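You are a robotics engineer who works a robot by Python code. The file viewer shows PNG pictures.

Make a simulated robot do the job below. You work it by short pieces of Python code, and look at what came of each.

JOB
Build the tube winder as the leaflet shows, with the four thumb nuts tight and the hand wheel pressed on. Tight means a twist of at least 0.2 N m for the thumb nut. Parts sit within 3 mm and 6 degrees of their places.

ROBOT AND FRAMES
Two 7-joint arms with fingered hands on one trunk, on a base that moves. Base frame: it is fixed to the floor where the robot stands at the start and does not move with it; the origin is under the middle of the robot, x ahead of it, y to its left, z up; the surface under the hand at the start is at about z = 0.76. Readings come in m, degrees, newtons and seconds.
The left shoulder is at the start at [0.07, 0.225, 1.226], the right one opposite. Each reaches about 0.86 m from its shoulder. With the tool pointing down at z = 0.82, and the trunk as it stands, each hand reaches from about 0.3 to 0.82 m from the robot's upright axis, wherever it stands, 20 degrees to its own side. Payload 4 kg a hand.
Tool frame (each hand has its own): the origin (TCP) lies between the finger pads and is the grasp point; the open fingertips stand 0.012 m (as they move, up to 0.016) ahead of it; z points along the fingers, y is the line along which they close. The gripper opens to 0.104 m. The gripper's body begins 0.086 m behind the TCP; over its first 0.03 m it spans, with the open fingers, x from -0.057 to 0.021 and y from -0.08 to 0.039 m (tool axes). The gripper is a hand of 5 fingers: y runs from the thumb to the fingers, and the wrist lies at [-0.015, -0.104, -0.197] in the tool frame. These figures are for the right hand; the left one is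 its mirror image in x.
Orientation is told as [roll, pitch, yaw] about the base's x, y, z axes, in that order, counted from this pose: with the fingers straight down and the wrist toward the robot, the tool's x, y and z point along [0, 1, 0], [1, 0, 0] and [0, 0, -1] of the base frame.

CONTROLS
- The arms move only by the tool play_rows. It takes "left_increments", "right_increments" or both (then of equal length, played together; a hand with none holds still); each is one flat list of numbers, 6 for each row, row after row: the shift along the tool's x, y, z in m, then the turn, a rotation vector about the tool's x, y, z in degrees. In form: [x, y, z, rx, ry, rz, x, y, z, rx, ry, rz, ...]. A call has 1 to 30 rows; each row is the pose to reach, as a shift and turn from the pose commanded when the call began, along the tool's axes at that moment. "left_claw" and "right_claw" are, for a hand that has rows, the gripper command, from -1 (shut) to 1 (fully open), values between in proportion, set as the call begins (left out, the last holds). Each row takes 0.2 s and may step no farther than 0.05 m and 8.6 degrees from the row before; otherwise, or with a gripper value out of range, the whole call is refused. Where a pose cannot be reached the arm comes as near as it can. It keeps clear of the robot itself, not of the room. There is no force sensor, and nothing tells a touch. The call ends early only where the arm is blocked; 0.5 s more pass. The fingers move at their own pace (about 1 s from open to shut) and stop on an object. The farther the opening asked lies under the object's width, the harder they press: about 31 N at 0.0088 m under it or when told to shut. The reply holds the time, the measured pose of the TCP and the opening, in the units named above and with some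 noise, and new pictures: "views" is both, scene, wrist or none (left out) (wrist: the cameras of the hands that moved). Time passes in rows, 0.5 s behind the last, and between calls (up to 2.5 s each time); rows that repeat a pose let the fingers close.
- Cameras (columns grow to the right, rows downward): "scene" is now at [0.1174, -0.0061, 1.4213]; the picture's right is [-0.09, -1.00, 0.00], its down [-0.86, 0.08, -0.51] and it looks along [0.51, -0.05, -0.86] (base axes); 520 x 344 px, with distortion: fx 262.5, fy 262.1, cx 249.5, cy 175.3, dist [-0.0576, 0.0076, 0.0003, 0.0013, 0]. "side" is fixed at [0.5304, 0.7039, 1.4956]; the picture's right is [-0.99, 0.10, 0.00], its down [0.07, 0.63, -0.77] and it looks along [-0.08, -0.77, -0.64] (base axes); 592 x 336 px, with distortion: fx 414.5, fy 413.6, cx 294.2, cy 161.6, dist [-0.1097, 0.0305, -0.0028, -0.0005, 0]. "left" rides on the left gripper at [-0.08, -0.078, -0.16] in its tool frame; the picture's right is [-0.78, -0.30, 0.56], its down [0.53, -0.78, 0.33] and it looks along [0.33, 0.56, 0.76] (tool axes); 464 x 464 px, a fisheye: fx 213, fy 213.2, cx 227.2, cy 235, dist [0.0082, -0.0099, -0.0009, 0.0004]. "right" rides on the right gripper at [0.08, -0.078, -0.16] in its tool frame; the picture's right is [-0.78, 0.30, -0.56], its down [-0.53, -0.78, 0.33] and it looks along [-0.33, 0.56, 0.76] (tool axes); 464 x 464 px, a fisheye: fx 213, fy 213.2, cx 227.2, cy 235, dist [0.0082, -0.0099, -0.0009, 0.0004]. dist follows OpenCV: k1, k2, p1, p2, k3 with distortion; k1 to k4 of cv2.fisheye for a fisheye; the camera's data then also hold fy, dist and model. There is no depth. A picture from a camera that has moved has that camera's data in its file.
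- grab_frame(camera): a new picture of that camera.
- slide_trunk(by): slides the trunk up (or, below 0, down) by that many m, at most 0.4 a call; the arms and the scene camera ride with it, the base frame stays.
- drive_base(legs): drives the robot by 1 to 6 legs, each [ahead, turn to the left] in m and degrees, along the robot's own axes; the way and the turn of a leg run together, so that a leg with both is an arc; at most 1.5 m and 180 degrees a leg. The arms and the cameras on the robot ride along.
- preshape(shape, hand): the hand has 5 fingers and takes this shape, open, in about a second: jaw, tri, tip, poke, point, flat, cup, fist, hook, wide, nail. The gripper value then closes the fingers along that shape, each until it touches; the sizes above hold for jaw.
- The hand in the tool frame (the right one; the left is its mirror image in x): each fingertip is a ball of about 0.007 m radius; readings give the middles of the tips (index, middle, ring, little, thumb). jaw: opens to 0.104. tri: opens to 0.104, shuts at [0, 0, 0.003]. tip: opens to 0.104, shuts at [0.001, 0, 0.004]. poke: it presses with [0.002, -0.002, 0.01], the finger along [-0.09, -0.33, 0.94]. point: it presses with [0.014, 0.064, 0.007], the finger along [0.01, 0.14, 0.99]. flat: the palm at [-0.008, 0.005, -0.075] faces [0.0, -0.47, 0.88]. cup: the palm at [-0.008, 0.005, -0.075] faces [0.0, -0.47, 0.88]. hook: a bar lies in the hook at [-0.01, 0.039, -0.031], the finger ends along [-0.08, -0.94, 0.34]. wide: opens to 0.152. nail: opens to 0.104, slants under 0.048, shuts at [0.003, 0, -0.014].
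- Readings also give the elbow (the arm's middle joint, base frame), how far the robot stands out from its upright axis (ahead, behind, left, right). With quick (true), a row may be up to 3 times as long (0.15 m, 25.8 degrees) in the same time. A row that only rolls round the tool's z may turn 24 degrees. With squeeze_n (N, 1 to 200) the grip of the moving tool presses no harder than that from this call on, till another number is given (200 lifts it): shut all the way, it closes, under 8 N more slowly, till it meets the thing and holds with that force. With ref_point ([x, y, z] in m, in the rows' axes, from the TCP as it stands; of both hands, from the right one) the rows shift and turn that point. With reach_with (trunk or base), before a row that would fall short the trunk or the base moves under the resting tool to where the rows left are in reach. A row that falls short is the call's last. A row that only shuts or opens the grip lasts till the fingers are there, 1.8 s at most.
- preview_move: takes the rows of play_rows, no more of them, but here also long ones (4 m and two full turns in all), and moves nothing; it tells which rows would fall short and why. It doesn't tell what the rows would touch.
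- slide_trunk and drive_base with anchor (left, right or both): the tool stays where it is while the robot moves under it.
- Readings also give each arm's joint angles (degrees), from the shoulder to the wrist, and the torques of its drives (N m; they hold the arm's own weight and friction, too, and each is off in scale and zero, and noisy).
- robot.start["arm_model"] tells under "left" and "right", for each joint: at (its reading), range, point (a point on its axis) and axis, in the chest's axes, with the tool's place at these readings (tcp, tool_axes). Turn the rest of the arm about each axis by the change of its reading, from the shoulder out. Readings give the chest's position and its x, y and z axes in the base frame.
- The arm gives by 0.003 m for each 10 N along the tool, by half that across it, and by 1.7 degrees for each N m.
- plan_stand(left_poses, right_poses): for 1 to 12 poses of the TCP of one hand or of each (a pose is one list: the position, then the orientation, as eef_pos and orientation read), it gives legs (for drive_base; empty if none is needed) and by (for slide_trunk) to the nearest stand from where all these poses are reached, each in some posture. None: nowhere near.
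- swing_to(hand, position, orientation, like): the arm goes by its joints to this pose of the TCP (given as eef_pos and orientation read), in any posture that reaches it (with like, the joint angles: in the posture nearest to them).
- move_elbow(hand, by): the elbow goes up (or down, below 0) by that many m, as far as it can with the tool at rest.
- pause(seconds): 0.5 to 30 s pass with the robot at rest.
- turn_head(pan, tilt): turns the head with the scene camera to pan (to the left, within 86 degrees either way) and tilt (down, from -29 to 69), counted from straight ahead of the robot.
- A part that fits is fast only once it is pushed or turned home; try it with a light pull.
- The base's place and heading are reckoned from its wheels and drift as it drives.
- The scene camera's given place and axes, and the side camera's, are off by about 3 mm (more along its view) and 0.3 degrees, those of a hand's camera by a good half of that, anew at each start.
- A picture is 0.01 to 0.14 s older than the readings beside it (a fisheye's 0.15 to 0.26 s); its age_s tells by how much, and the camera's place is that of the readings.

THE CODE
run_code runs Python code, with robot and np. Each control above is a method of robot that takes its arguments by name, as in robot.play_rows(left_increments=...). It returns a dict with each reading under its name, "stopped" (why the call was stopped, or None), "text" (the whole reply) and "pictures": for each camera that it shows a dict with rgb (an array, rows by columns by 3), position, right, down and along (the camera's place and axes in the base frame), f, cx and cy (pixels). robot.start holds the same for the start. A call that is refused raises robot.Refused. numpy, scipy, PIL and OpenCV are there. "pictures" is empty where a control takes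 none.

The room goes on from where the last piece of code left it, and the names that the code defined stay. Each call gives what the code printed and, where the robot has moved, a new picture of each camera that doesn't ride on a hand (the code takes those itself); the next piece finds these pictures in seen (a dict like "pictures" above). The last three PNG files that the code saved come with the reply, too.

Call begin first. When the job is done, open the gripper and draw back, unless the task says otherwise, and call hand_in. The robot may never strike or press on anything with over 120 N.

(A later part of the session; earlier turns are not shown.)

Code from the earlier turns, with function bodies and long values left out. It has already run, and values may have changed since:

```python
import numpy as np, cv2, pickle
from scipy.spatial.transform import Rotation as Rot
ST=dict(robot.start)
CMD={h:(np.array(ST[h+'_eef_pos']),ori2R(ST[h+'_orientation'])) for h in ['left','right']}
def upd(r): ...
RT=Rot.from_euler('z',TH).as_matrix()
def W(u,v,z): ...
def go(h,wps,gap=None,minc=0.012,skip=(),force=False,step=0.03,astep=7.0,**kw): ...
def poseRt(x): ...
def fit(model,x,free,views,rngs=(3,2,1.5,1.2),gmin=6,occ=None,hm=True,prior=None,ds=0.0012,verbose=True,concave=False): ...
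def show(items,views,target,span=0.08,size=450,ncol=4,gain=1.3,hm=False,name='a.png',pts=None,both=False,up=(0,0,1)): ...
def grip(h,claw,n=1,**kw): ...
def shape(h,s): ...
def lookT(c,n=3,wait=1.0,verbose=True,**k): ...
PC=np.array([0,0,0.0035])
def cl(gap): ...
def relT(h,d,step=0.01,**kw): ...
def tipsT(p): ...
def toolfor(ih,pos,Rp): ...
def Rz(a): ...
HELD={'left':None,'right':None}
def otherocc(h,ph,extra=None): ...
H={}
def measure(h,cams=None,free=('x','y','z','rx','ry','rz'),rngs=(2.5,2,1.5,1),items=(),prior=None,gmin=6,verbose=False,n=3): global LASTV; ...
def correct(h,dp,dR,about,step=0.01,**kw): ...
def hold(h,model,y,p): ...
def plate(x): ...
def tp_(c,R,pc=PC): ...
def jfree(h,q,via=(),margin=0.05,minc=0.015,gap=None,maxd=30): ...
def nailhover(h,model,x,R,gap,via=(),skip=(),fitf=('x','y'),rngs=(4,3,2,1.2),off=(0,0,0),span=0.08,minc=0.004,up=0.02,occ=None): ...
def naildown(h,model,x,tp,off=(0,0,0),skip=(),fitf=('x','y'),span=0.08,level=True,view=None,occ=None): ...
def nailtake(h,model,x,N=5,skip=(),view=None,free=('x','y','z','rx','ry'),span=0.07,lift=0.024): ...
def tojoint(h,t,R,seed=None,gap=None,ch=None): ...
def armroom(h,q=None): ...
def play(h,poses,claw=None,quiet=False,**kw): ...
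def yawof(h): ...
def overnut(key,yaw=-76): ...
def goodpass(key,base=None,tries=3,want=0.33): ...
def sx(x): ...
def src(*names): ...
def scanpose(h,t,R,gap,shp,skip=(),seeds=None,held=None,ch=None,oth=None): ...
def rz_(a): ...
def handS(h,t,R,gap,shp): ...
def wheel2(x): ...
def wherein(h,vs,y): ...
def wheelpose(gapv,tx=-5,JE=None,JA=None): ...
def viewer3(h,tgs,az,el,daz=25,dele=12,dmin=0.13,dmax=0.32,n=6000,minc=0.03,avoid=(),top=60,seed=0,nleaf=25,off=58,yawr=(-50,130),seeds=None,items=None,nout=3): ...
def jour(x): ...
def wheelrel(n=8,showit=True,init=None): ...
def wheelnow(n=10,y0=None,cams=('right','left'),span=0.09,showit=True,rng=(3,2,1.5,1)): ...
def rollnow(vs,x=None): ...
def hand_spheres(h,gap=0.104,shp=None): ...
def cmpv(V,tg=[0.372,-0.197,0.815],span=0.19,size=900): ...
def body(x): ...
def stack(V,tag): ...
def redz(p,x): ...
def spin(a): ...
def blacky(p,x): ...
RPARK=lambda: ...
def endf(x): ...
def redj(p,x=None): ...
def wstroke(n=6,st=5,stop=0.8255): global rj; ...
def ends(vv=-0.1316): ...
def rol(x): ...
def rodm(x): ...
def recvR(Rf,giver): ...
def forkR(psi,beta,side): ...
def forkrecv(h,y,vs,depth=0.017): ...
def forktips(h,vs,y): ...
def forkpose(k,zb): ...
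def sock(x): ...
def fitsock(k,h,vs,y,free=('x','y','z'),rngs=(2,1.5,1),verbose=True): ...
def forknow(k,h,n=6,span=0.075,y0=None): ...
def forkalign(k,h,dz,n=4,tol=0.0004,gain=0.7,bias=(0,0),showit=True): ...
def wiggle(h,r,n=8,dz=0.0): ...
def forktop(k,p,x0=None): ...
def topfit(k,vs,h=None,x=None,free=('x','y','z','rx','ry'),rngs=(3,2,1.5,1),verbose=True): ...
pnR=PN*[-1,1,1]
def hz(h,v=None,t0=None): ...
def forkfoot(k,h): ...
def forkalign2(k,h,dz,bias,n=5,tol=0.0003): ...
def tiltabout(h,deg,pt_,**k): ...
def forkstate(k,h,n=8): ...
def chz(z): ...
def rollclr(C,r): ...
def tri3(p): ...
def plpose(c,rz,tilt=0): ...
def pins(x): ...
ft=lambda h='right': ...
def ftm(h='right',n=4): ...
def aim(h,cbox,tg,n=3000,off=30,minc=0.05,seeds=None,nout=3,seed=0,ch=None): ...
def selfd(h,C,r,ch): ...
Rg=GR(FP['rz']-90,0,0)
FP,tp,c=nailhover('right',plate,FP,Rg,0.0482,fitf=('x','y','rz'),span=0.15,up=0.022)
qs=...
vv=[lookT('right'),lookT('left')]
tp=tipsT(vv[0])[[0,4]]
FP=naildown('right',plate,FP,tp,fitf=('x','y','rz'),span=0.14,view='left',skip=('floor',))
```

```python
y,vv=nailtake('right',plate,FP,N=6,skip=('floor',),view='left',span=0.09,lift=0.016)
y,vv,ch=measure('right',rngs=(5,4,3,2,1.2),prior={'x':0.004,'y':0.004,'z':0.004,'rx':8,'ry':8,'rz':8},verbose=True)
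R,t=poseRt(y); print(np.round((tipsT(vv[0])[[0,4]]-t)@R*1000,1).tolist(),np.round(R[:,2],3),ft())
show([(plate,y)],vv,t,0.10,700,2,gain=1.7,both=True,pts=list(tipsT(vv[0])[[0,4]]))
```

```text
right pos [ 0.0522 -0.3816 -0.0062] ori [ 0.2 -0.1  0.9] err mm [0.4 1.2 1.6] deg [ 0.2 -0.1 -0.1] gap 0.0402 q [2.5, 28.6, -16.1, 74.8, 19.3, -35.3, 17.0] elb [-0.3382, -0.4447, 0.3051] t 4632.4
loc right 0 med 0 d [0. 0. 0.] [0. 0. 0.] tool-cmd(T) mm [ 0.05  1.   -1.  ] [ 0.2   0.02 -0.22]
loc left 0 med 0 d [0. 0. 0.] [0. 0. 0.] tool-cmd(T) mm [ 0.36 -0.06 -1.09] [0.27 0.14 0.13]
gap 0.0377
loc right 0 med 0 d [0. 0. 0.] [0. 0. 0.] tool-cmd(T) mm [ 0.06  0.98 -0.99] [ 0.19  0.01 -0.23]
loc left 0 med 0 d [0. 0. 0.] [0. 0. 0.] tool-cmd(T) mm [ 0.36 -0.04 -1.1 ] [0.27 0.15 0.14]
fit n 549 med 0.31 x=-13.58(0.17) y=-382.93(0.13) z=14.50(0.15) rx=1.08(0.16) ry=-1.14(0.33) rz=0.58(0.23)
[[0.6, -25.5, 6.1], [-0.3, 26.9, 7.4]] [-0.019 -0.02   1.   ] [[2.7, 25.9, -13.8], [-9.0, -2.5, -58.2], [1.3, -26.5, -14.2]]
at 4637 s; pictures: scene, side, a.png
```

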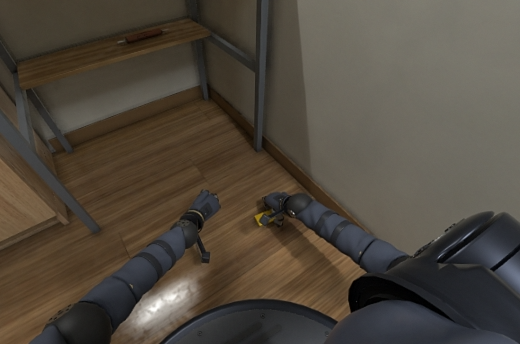

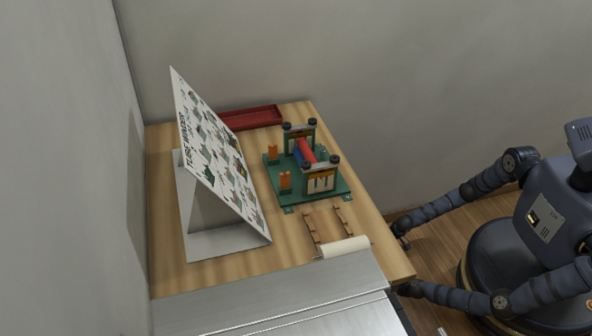

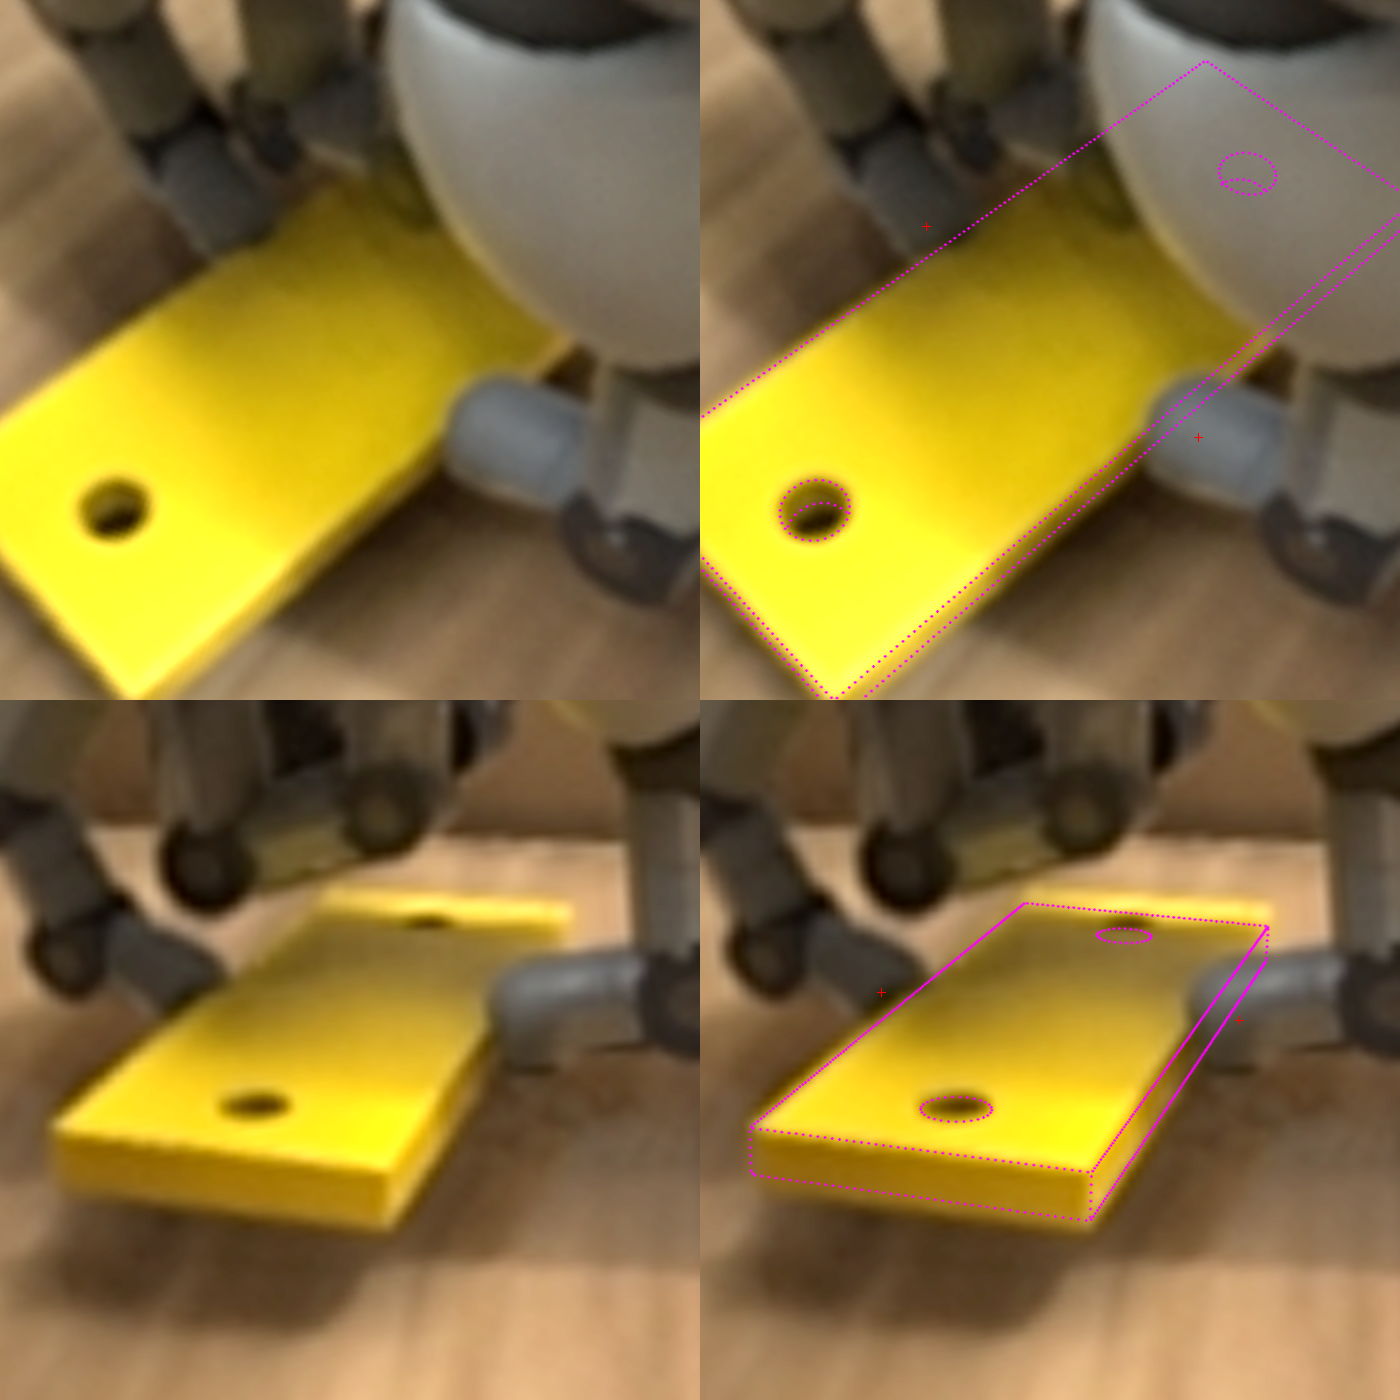

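```python
y=dict(y,h=0.007); y['z']-=0.001
y=fit(plate,dict(y,rx=y['rx']-2),['x','y','z','rx','ry','rz','h'],vv,rngs=(4,3,2,1.2,1),occ=otherocc('right',vv[0]))
hold('right',plate,y,vv[0]); R,t=poseRt(y); print(np.round((tipsT(vv[0])[[0,4]]-t)@R*1000,1).tolist(),np.round(R[:,2],3))
show([(plate,y)],vv[1:],t,0.10,600,2,gain=1.7,both=True)
RLp=np.array([[0,0,-1.],[1,0,0],[0,-1,0]])  # columns: left tool x,y,z in the plate's axes
print(np.linalg.det(RLp))
def leftfor(c,Rp,xg=0.042,back=0.0,flip=False):
    Rt=Rp@RLp@(Rz(180) if flip else np.eye(3)); return np.array(c)+Rp@[xg+back,0,0.0035]-Rt@PC,Rt
sdL=[[30,10,-50,80,s5,s6,s7] for s5,s6,s7 in ((0,-30,150),(0,-30,-150),(90,30,60),(-90,30,-60),(120,-30,60),(-120,-30,-60))]
for c in ([-0.02,-0.2,0.075],[0.0,-0.12,0.075]):
  for rz in (100,120,140):
    Rp=Rz(rz); pr_=toolfor(H['right'][2],np.array(c),Rp); br=scanpose('right',*pr_,0.042,'nail')
    S=hand_spheres('right',0.042,'nail'); o=(S[:,:3]@pr_[1].T+pr_[0],S[:,3])
    bl=scanpose('left',*leftfor(c,Rp),0.024,'tri',seeds=sdL,oth=o)
    print(c,rz,'R',br and (np.round(br[1]),br[2],br[3]),'L',bl and (np.round(bl[1]),bl[2],bl[3]))
```

```text
fit n 542 med 0.24 x=-13.64(0.18) y=-382.73(0.14) z=13.13(0.23) rx=1.20(0.17) ry=-0.60(0.33) rz=0.39(0.24) h=7.43(0.20)
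[[0.5, -25.5, 7.7], [-0.5, 26.9, 8.5]] [-0.01  -0.022  1.   ]
1.0
[-0.02, -0.2, 0.075] 100 R (array([  6.,  27., -34.,  98.,  10., -53.,  24.]), {}, 46) L (array([  46.,   16., -104.,   69.,  109.,   -4.,  122.]), {'floor': 33, 'arm': 37}, 39)
[-0.02, -0.2, 0.075] 120 R (array([ 15.,  37., -45.,  95.,  32., -44.,   6.]), {}, 49) L (array([  57.,    6., -131.,   78.,  149.,   34.,  116.]), {'floor': 33, 'self': 12, 'arm': 37}, 15)
[-0.02, -0.2, 0.075] 140 R (array([ 20.,  38., -48.,  89.,  56., -43., -27.]), {}, 55) L (array([  45.,    2., -118.,   77.,  160.,   53.,  104.]), {'floor': 33, 'self': -43, 'arm': 37}, 4)
[0.0, -0.12, 0.075] 100 R (array([ 16.,  22., -48.,  93.,   4., -57.,  37.]), {'self': 44}, 45) L (array([ 21.,  22., -57.,  72., -95.,  33., -69.]), {'floor': 33, 'arm': 37}, 45)
[0.0, -0.12, 0.075] 120 R (array([ 17.,  25., -47.,  91.,  22., -50.,  10.]), {}, 48) L (array([  31.,   27.,  -88.,   83.,  -11.,  -16., -125.]), {'floor': 33, 'self': 38, 'arm': 37}, 47)
[0.0, -0.12, 0.075] 140 R (array([ 22.,  27., -49.,  86.,  45., -47., -20.]), {}, 50) L (array([  47.,   15., -119.,   86.,  154.,   50.,  106.]), {'floor': 33, 'self': -28, 'arm': 37}, 10)
at 4637 s; pictures: a.png
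```

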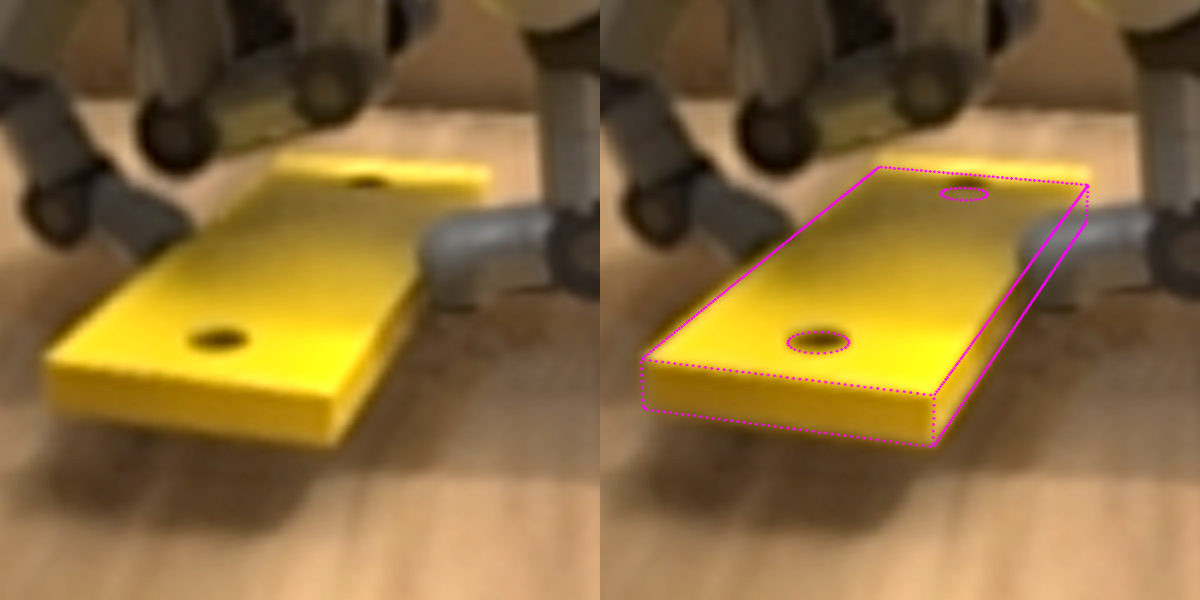

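```python
cH=np.array([0.0,-0.13,0.072]); RH=Rz(105)
grip('left',cl(0.03),1,quiet=True); print(ST['left_shape'])
qH=tojoint('left',*leftfor(cH,RH,back=0.07),seed=[21,22,-57,72,-95,33,-69])
jfree('left',qH)
def plw(c,rz):
    t,R=toolfor(H['right'][2],np.array(c,float),Rz(rz)); return (W(*t),RT@R)
go('right',[plw([-0.012,-0.33,0.022],88),plw([0.0,-0.16,0.025],105)],gap=0.042,step=0.008,astep=2,minc=0.005,quiet=True)
y,vv,ch=measure('right',verbose=True); print(round(ch*1000,2),ST['right_finger_gap'],armroom('right'))
show([(plate,y)],vv,poseRt(y)[1],0.15,600,2,gain=1.5,both=True)
```

```text
tri
left ik 0.0001 [ 14.  31. -55.  81. -96.  28. -67.] {'floor': 28}
path clearance mm {'floor': (28, 19), 'self': (30, 0)}
left at [-0.03  -0.018  0.076] [-8.5 90.  96.6] q [14.6, 31.0, -56.1, 81.5, -94.6, 26.8, -67.1] chest 0.5968 {'floor': 29}
loc right 0 med 0 d [0. 0. 0.] [0. 0. 0.] tool-cmd(T) mm [0.17 0.25 1.79] [-0.11  0.21  0.18]
loc left 0 med 0 d [0. 0. 0.] [0. 0. 0.] tool-cmd(T) mm [-1.19 -0.93  0.11] [-0.33 -0.06  0.21]
fit n 490 med 0.16 x=-0.36(0.14) y=-160.02(0.11) z=27.97(0.21) rx=-1.26(0.31) ry=0.11(0.40) rz=-0.19(0.20)
1.33 0.0377 0.20148465058533543
at 4650 s; pictures: scene, side, a.png
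```

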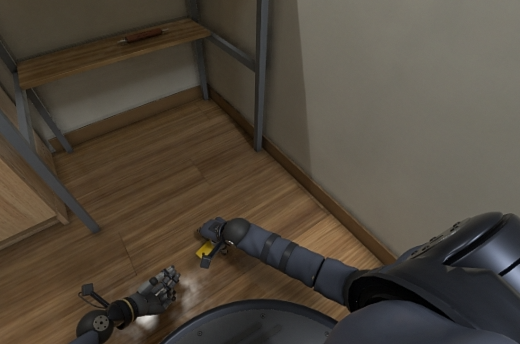

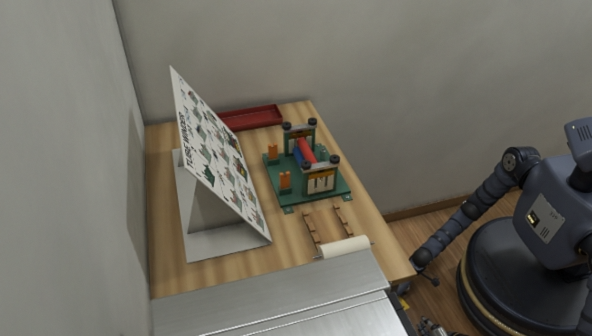

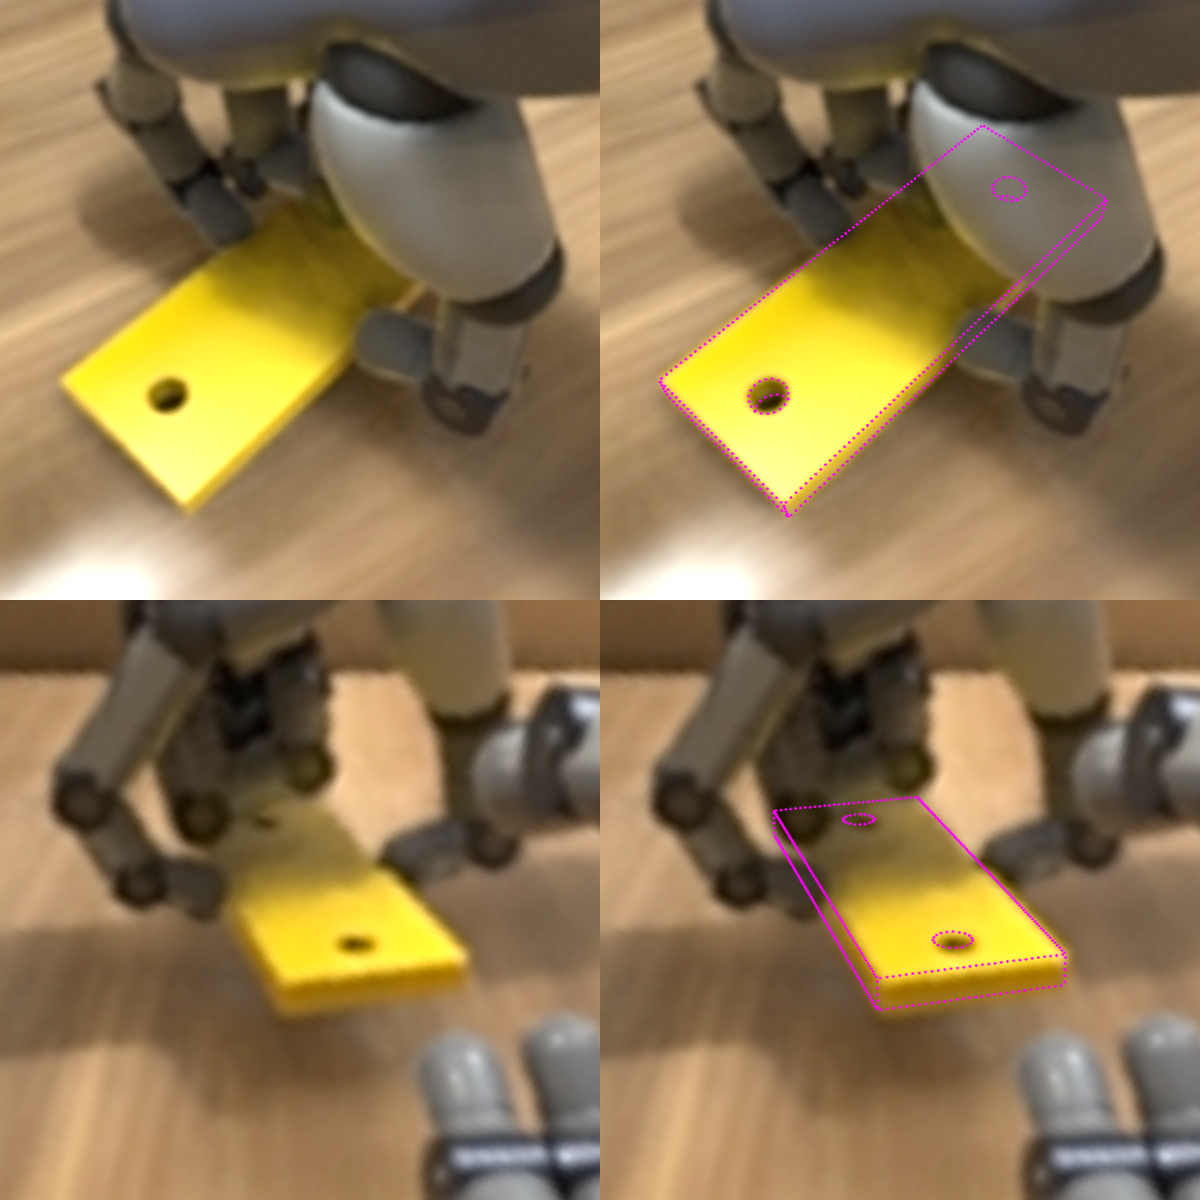

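```python
go('right',[plw([0.0,-0.15,0.06],105),plw(cH,105)],gap=0.042,step=0.008,astep=2,minc=0.005,quiet=True)
def goT(h,t,R,**k):
    k.setdefault('quiet',True); return go(h,[(W(*t),RT@R)],**k)
def inplate(y,p,idx=(0,1,4)):
    R,t=poseRt(y); return np.round((tipsT(p)[list(idx)]-t)@R*1000,1)
y,vv,ch=measure('right'); R,t=poseRt(y); print(round(ch*1000,2),np.round(t*1000,1),np.round(R[:,2],3))
goT('left',*leftfor(t,R,back=0.03),step=0.01,astep=3,minc=0.005)
y,vv,ch=measure('right'); R,t=poseRt(y); print(round(ch*1000,2),inplate(y,vv[1]).tolist())
show([(plate,y)],vv,t+R@[0.04,0,0],0.12,600,2,gain=1.5,both=True,pts=list(tipsT(vv[1])[[0,1,4]]))
```

```text
1.88 [   1.6 -130.6   74.8] [-0.008  0.051  0.999]
1.07 [[69.5, -6.6, -18.3], [69.2, 9.9, -18.4], [70.3, 0.6, 27.1]]
at 4655 s; pictures: scene, side, a.png
```

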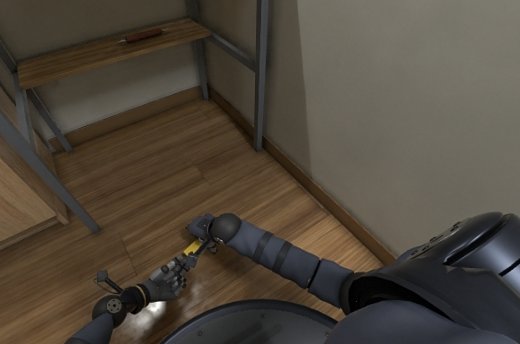

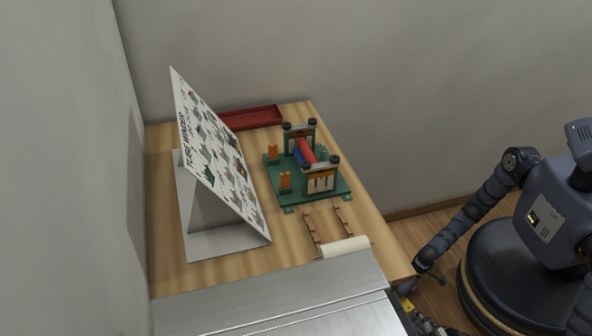

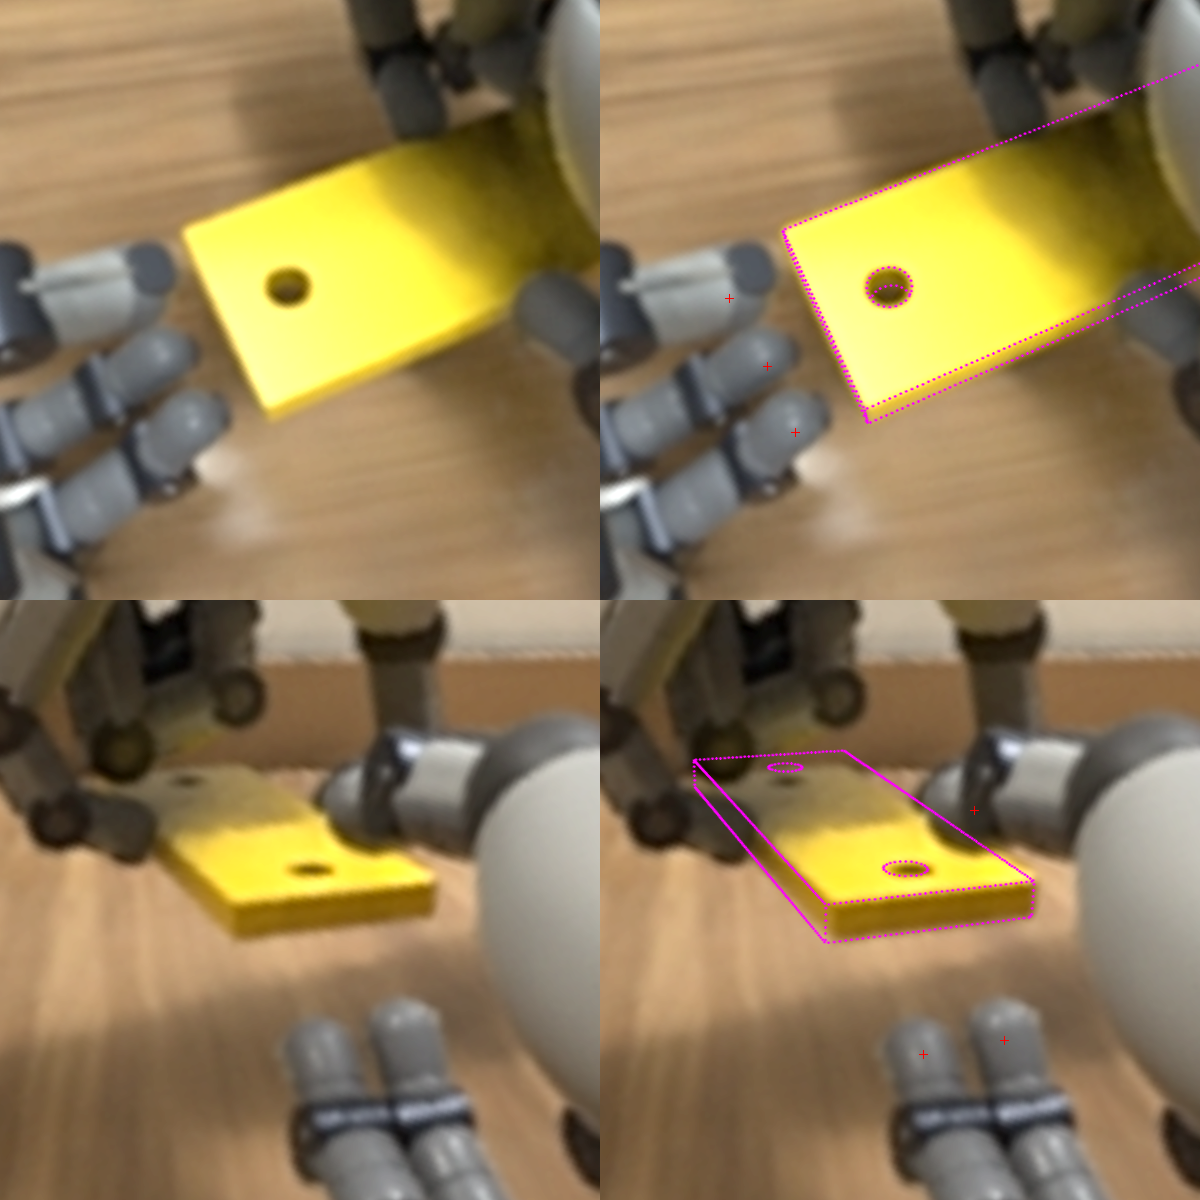

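```python
def lvl(y,rz=None):
    R,t=poseRt(y); z={k:v for k,v in y.items() if k!='R0'}; z.update(x=t[0],y=t[1],z=t[2],rx=0.,ry=0.,rz=np.degrees(np.arctan2(R[1,0],R[0,0])) if rz is None else rz); return z
PRL={'x':0.002,'y':0.002,'z':0.002,'rx':2,'ry':2,'rz':2}
yl=fit(plate,dict(lvl(y),h=0.007,z=y['z']-0.002),['x','y','z','rx','ry','rz'],vv[1:],rngs=(3,2,1.5,1),occ=otherocc('right',vv[0]),prior=PRL)
R,t=poseRt(yl); print(np.round(R[:,2],3),inplate(yl,vv[1]).tolist())
def ltips(yl,p,xg=0.042):
    R,t=poseRt(yl); T=tipsT(p)[[0,1,4]]; m=(T[0]+T[1])/4+T[2]/2; return t+R@[xg,0,0.0035]-m
tt,Rt=leftfor(t,R); dR=Rt@vv[1]['true'][1].T; print(np.round(np.degrees(Rot.from_matrix(dR).as_rotvec()),1))
T=tipsT(vv[1])[[0,1,4]]; correct('left',ltips(yl,vv[1]),dR,(T[0]+T[1])/4+T[2]/2,step=0.007,minc=0.003)
grip('left',cl(0.018),1,quiet=True)
vv=[lookT('right'),lookT('left')]
yl=fit(plate,yl,['x','y','z','rx','ry','rz'],vv[1:],rngs=(3,2,1.5,1),occ=otherocc('right',vv[0]),prior=PRL); print(inplate(yl,vv[1]).tolist(),np.round(ltips(yl,vv[1])*1000,1))
R,t=poseRt(yl); show([(plate,yl)],vv,t+R@[0.035,0,0],0.11,600,2,gain=1.5,both=True,pts=list(tipsT(vv[1])[[0,1,4]]))
```

```text
fit n 228 med 0.12 x=-0.09(0.39) y=-129.99(1.54) z=73.75(0.47) rx=-1.59(0.49) ry=-0.11(0.41) rz=103.50(0.43)
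[-0.02   0.014  1.   ] [[68.0, -7.9, -19.4], [67.9, 8.6, -19.3], [70.5, -1.1, 26.1]]
[ 2.2 -0.9  0.1]
loc right 0 med 0 d [0. 0. 0.] [0. 0. 0.] tool-cmd(T) mm [ 2.16 -0.02  1.14] [-0.16  0.21 -0.04]
loc left 0 med 0 d [0. 0. 0.] [0. 0. 0.] tool-cmd(T) mm [-0.12 -1.17  0.91] [-0.08  0.11 -0.3 ]
fit n 207 med 0.17 x=1.05(0.41) y=-129.81(1.55) z=73.07(0.59) rx=-1.73(0.62) ry=0.37(0.54) rz=105.08(0.45)
[[43.0, -8.1, -11.9], [42.3, 8.2, -12.2], [43.5, -0.7, 21.1]] [-0.  -1.2 -1. ]
at 4659 s; pictures: scene, side, a.png
```

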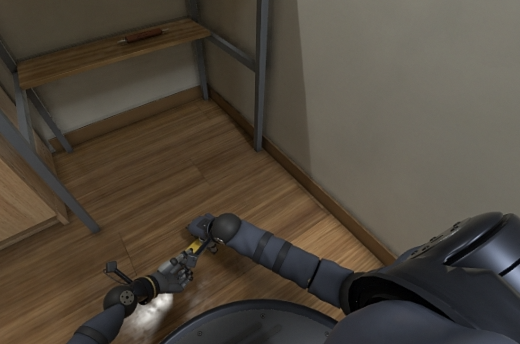

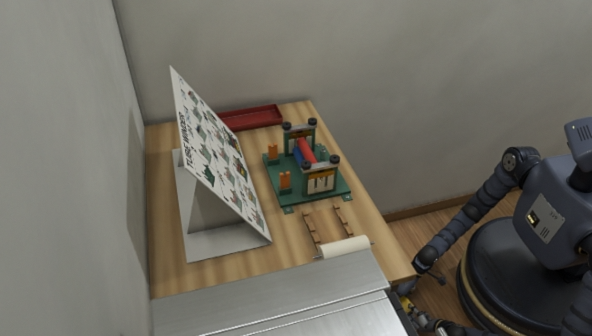

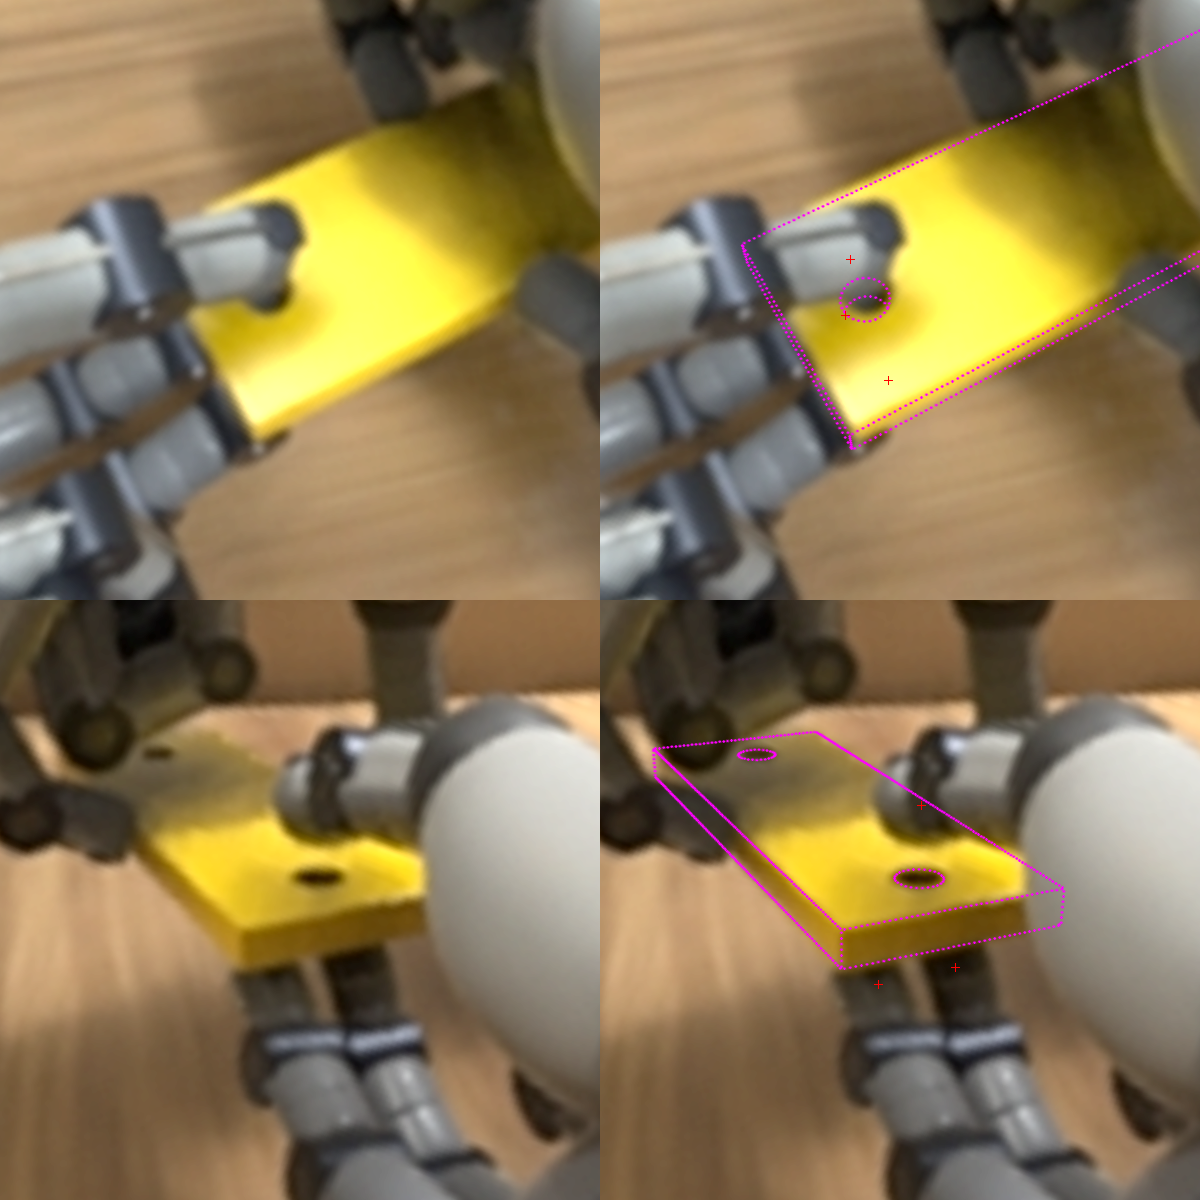

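```python
relT('left',ltips(yl,vv[1])*[0.7,0.7,0.7],minc=0.003,quiet=True)
grip('left',-1,2,squeeze_n=5,quiet=True); print(ST['left_finger_gap'],ft('left'))
grip('left',-1,2,squeeze_n=14,quiet=True); print(ST['left_finger_gap'],ft('left'))
assert 0.001<ST['left_finger_gap']<0.012
vv=[lookT('right'),lookT('left')]
yl=fit(plate,yl,['x','y','z','rx','ry','rz'],vv[1:],rngs=(3,2,1.5,1),occ=otherocc('right',vv[0]),prior=PRL); print(inplate(yl,vv[1]).tolist())
hold('left',plate,yl,vv[1])
grip('right',cl(0.06),2,quiet=True); H['right']=None; HELD['right']=None
relT('right',[0,0,0.03],step=0.008,minc=0.003,quiet=True)
y,vv,ch=measure('left',cams=['left','right'],verbose=True); print(round(ch*1000,2),inplate(y,vv[0]).tolist(),ST['left_finger_gap'])
R,t=poseRt(y); show([(plate,y)],vv,t+R@[0.015,0,0],0.13,600,2,gain=1.5,both=True,pts=list(tipsT(vv[0])[[0,1,4]]))
```

```text
0.0028 [[-9.0, 7.2, 4.6], [8.5, 7.9, 4.9], [-0.2, -10.7, 2.7]]
0.0012 [[-9.1, 6.8, 3.6], [8.9, 6.7, 3.9], [0.5, -10.0, 2.3]]
loc right 0 med 0 d [0. 0. 0.] [0. 0. 0.] tool-cmd(T) mm [2.2  0.25 1.6 ] [-0.16  0.17 -0.06]
loc left 0 med 0 d [0. 0. 0.] [0. 0. 0.] tool-cmd(T) mm [ 0.46 -0.66  0.3 ] [-0.04  0.27 -0.13]
fit n 165 med 0.12 x=2.03(0.39) y=-129.92(1.67) z=73.57(0.61) rx=-1.91(0.75) ry=-0.95(0.61) rz=104.86(0.41)
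[[42.5, -9.0, -5.0], [43.4, 9.0, -4.9], [44.1, 0.3, 11.9]]
loc left 0 med 0 d [0. 0. 0.] [0. 0. 0.] tool-cmd(T) mm [ 0.35 -0.44  0.64] [-0.13  0.22 -0.14]
loc right 0 med 0 d [0. 0. 0.] [0. 0. 0.] tool-cmd(T) mm [0.58 0.7  0.45] [-0.2   0.23 -0.11]
fit n 371 med 0.3 x=1.36(0.19) y=-127.69(0.16) z=75.81(0.27) rx=-2.63(0.33) ry=-1.48(0.62) rz=0.22(0.21)
2.77 [[39.8, -8.1, -4.9], [41.4, 9.7, -4.4], [41.4, -0.7, 11.1]] 0.0022
at 4668 s; pictures: scene, side, a.png
```

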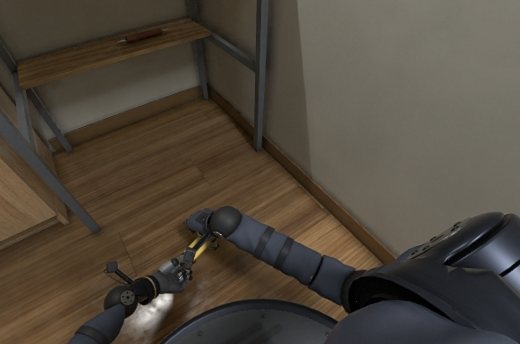

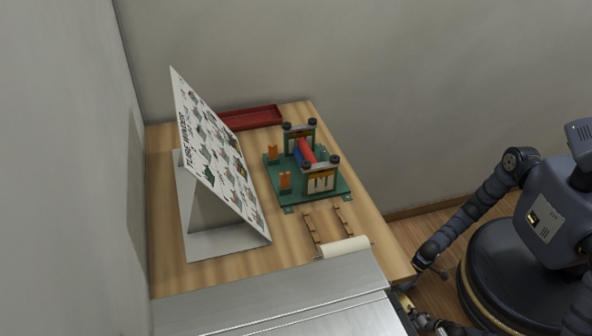

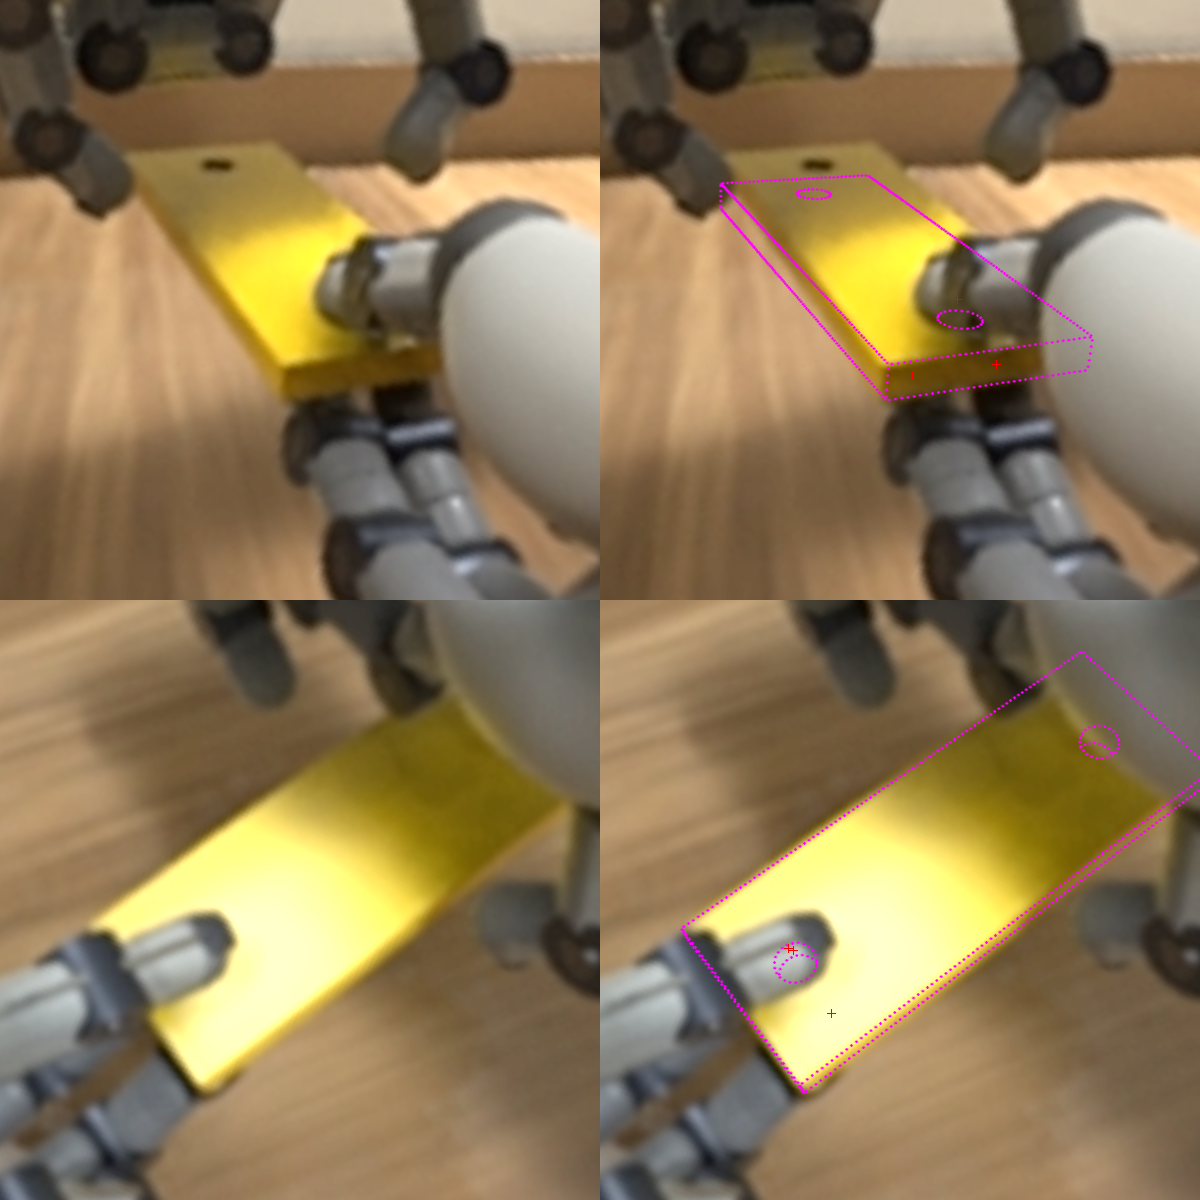

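```python
def rotp(y,axl,deg,about):
    R,t=poseRt(y); dR=Rot.from_rotvec(np.radians(deg)*(R@np.array(axl,float))).as_matrix(); a=t+R@np.array(about,float); t2=a+dR@(t-a)
    return dict(y,x=t2[0],y=t2[1],z=t2[2],rx=0.,ry=0.,rz=0.,R0=dR@R)
FULL=['x','y','z','rx','ry','rz']
y=fit(plate,rotp(y,[0,1,0],5,[0.042,0,0.0035]),FULL,vv[:1],rngs=(4,3,2,1.5,1),prior={'x':0.003,'y':0.003,'z':0.003,'rx':4,'ry':4,'rz':3})
hold('left',plate,y,vv[0]); R,t=poseRt(y); print(np.round(R[:,2],3),inplate(y,vv[0]).tolist()); ihA=H['left'][2]
def dih(a,b): return np.round((b[0]-a[0])*1000,1),np.round(np.degrees(Rot.from_matrix(b[1]@a[1].T).as_rotvec()),1)
def shake(h,amp=0.012,n=3):
    t,R=CMD[h]; P=[]
    for ax in ([0,0,1],[1,0,0],[0,1,0]):
        for i in range(n): P+=[(t+amp*np.array(ax),R),(t+amp*np.array(ax),R),(t,R),(t,R)] if i<2 else []
    play(h,P,quiet=True)
relT('right',[0,0,0.03],step=0.008,minc=0.003,quiet=True)
upd(robot.pause(seconds=15)); y,vv,ch=measure('left',cams=['left'],verbose=True); print(dih(ihA,H['left'][2]))
shake('left',0.015); y,vv,ch=measure('left',cams=['left'],verbose=True); print(dih(ihA,H['left'][2]),ST['left_finger_gap'])
R,t=poseRt(y); show([(plate,y)],vv,t+R@[0.015,0,0],0.13,600,2,gain=1.5,both=True,pts=list(tipsT(vv[0])[[0,1,4]]))
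```

```text
fit n 326 med 0.12 x=0.87(0.22) y=-127.64(1.74) z=80.34(0.53) rx=0.25(0.33) ry=1.48(0.57) rz=-1.17(0.20)
[-0.053  0.134  0.99 ] [[40.7, -7.8, -6.1], [41.9, 10.0, -5.9], [40.9, 0.0, 9.7]]
loc left 0 med 0 d [0. 0. 0.] [0. 0. 0.] tool-cmd(T) mm [ 0.35 -0.44  0.64] [-0.13  0.22 -0.14]
fit n 339 med 0.1 x=0.00(0.19) y=-127.80(1.33) z=80.25(0.41) rx=1.72(0.24) ry=-1.04(0.43) rz=-0.45(0.18)
(array([ 0.9,  0.1, -0.1]), array([-1.4,  0.5,  1.4]))
loc left 0 med 0 d [0. 0. 0.] [0. 0. 0.] tool-cmd(T) mm [ 0.77 -0.37  0.11] [-0.04  0.14 -0.2 ]
fit n 341 med 0.12 x=1.52(0.20) y=-127.77(1.38) z=80.12(0.42) rx=-0.20(0.25) ry=-2.47(0.43) rz=2.27(0.20)
(array([-0.2, -0.3,  0.2]), array([-0.7, -1.8,  3.8])) 0.0025
at 4691 s; pictures: scene, side, a.png
```

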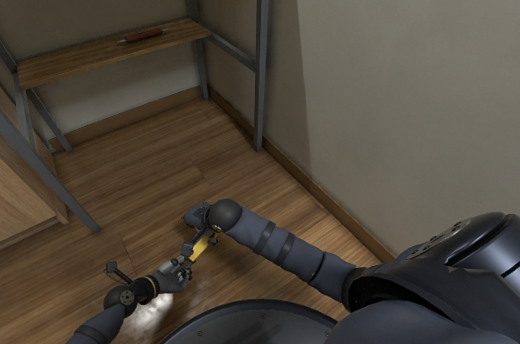

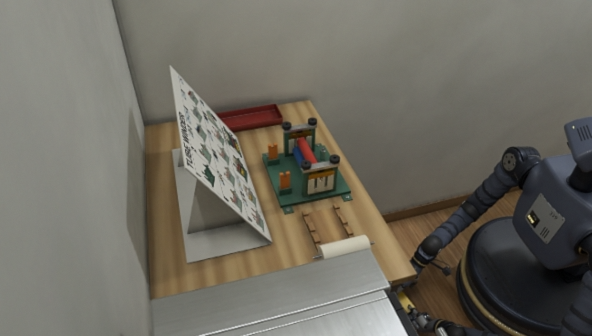

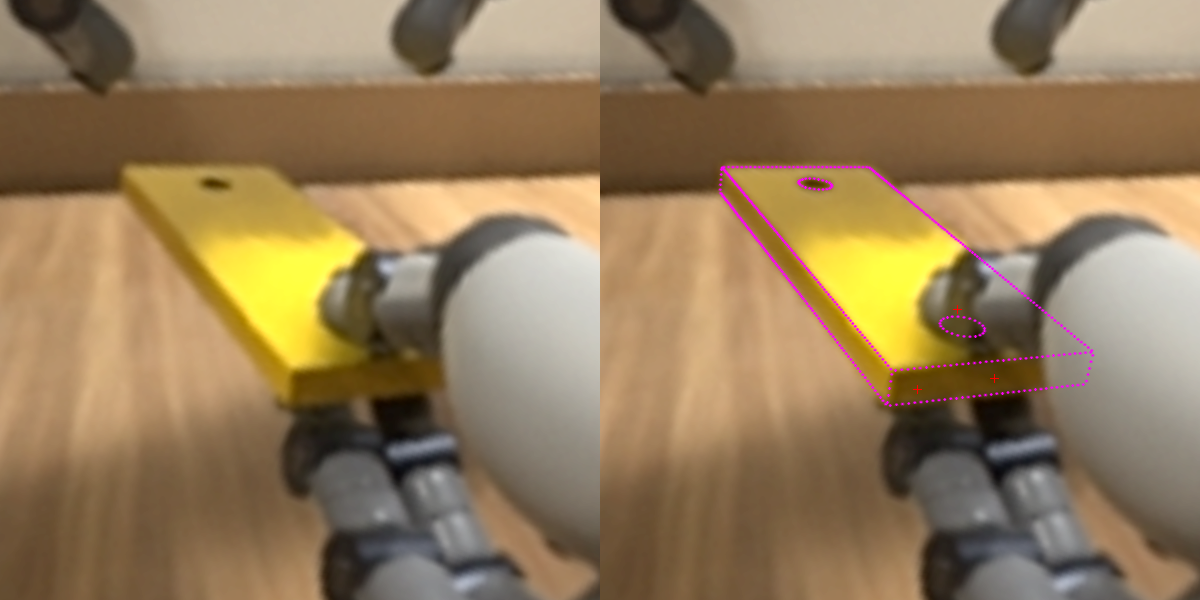

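```python
RRp=np.array([[1.,0,0],[0,-1,0],[0,0,-1]])   # right tool axes in the plate's axes
def rightfor(y,up=0.0,zg=0.003):
    R,t=poseRt(y); Rt=R@RRp; return t+R@[0,0,zg+up]-Rt@PC,Rt
def rtips(y,p,zg=0.003):
    R,t=poseRt(y); T=tipsT(p)[[0,1,4]]; m=(T[0]+T[1])/4+T[2]/2; return t+R@[0,0,zg]-m,m
R,t=poseRt(y); n=R[:,2]; ax=np.cross(n,[0,0,1]); print('level by',np.round(np.degrees(ax),1))
correct('left',np.array([0,0,0.002]),Rot.from_rotvec(ax).as_matrix(),t+R@[0.042,0,0.0035],minc=0.005,astep=3)
shape('right','tri'); grip('right',cl(0.056),1,quiet=True)
y,vv,ch=measure('left',cams=['left','right'],verbose=True); print(np.round(poseRt(y)[0][:,2],3))
goT('right',*rightfor(y,0.015),step=0.008,astep=3,minc=0.003)
y,vv,ch=measure('left',cams=['left','right'],verbose=True); print(np.round(poseRt(y)[0][:,2],3),inplate(y,vv[1]).tolist())
show([(plate,y)],vv,poseRt(y)[1],0.13,600,2,gain=1.5,both=True,pts=list(tipsT(vv[1])[[0,1,4]]))
```

```text
level by [ 5.9  6.8 -0. ]
loc left 0 med 0 d [0. 0. 0.] [0. 0. 0.] tool-cmd(T) mm [-1.35 -1.71  0.6 ] [-0.09 -0.2  -0.1 ]
loc right 0 med 0 d [0. 0. 0.] [0. 0. 0.] tool-cmd(T) mm [-0.63  1.25 -0.05] [-0.22  0.24 -0.05]
fit n 531 med 0.16 x=-1.51(0.11) y=-128.39(0.19) z=77.32(0.13) rx=-0.16(0.18) ry=0.61(0.42) rz=-1.10(0.15)
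[0.004 0.004 1.   ]
loc left 0 med 0 d [0. 0. 0.] [0. 0. 0.] tool-cmd(T) mm [-1.35 -1.71  0.6 ] [-0.09 -0.2  -0.1 ]
loc right 0 med 0 d [0. 0. 0.] [0. 0. 0.] tool-cmd(T) mm [ 0.92  0.17 -0.16] [-0.03 -0.03 -0.19]
fit n 478 med 0.2 x=-1.19(0.14) y=-127.85(0.18) z=78.08(0.14) rx=0.08(0.17) ry=1.08(0.52) rz=-0.11(0.19)
[0.023 0.002 1.   ] [[8.9, -35.3, 16.8], [-9.8, -36.2, 17.3], [-0.5, 35.9, 17.2]]
at 4698 s; pictures: scene, side, a.png
```

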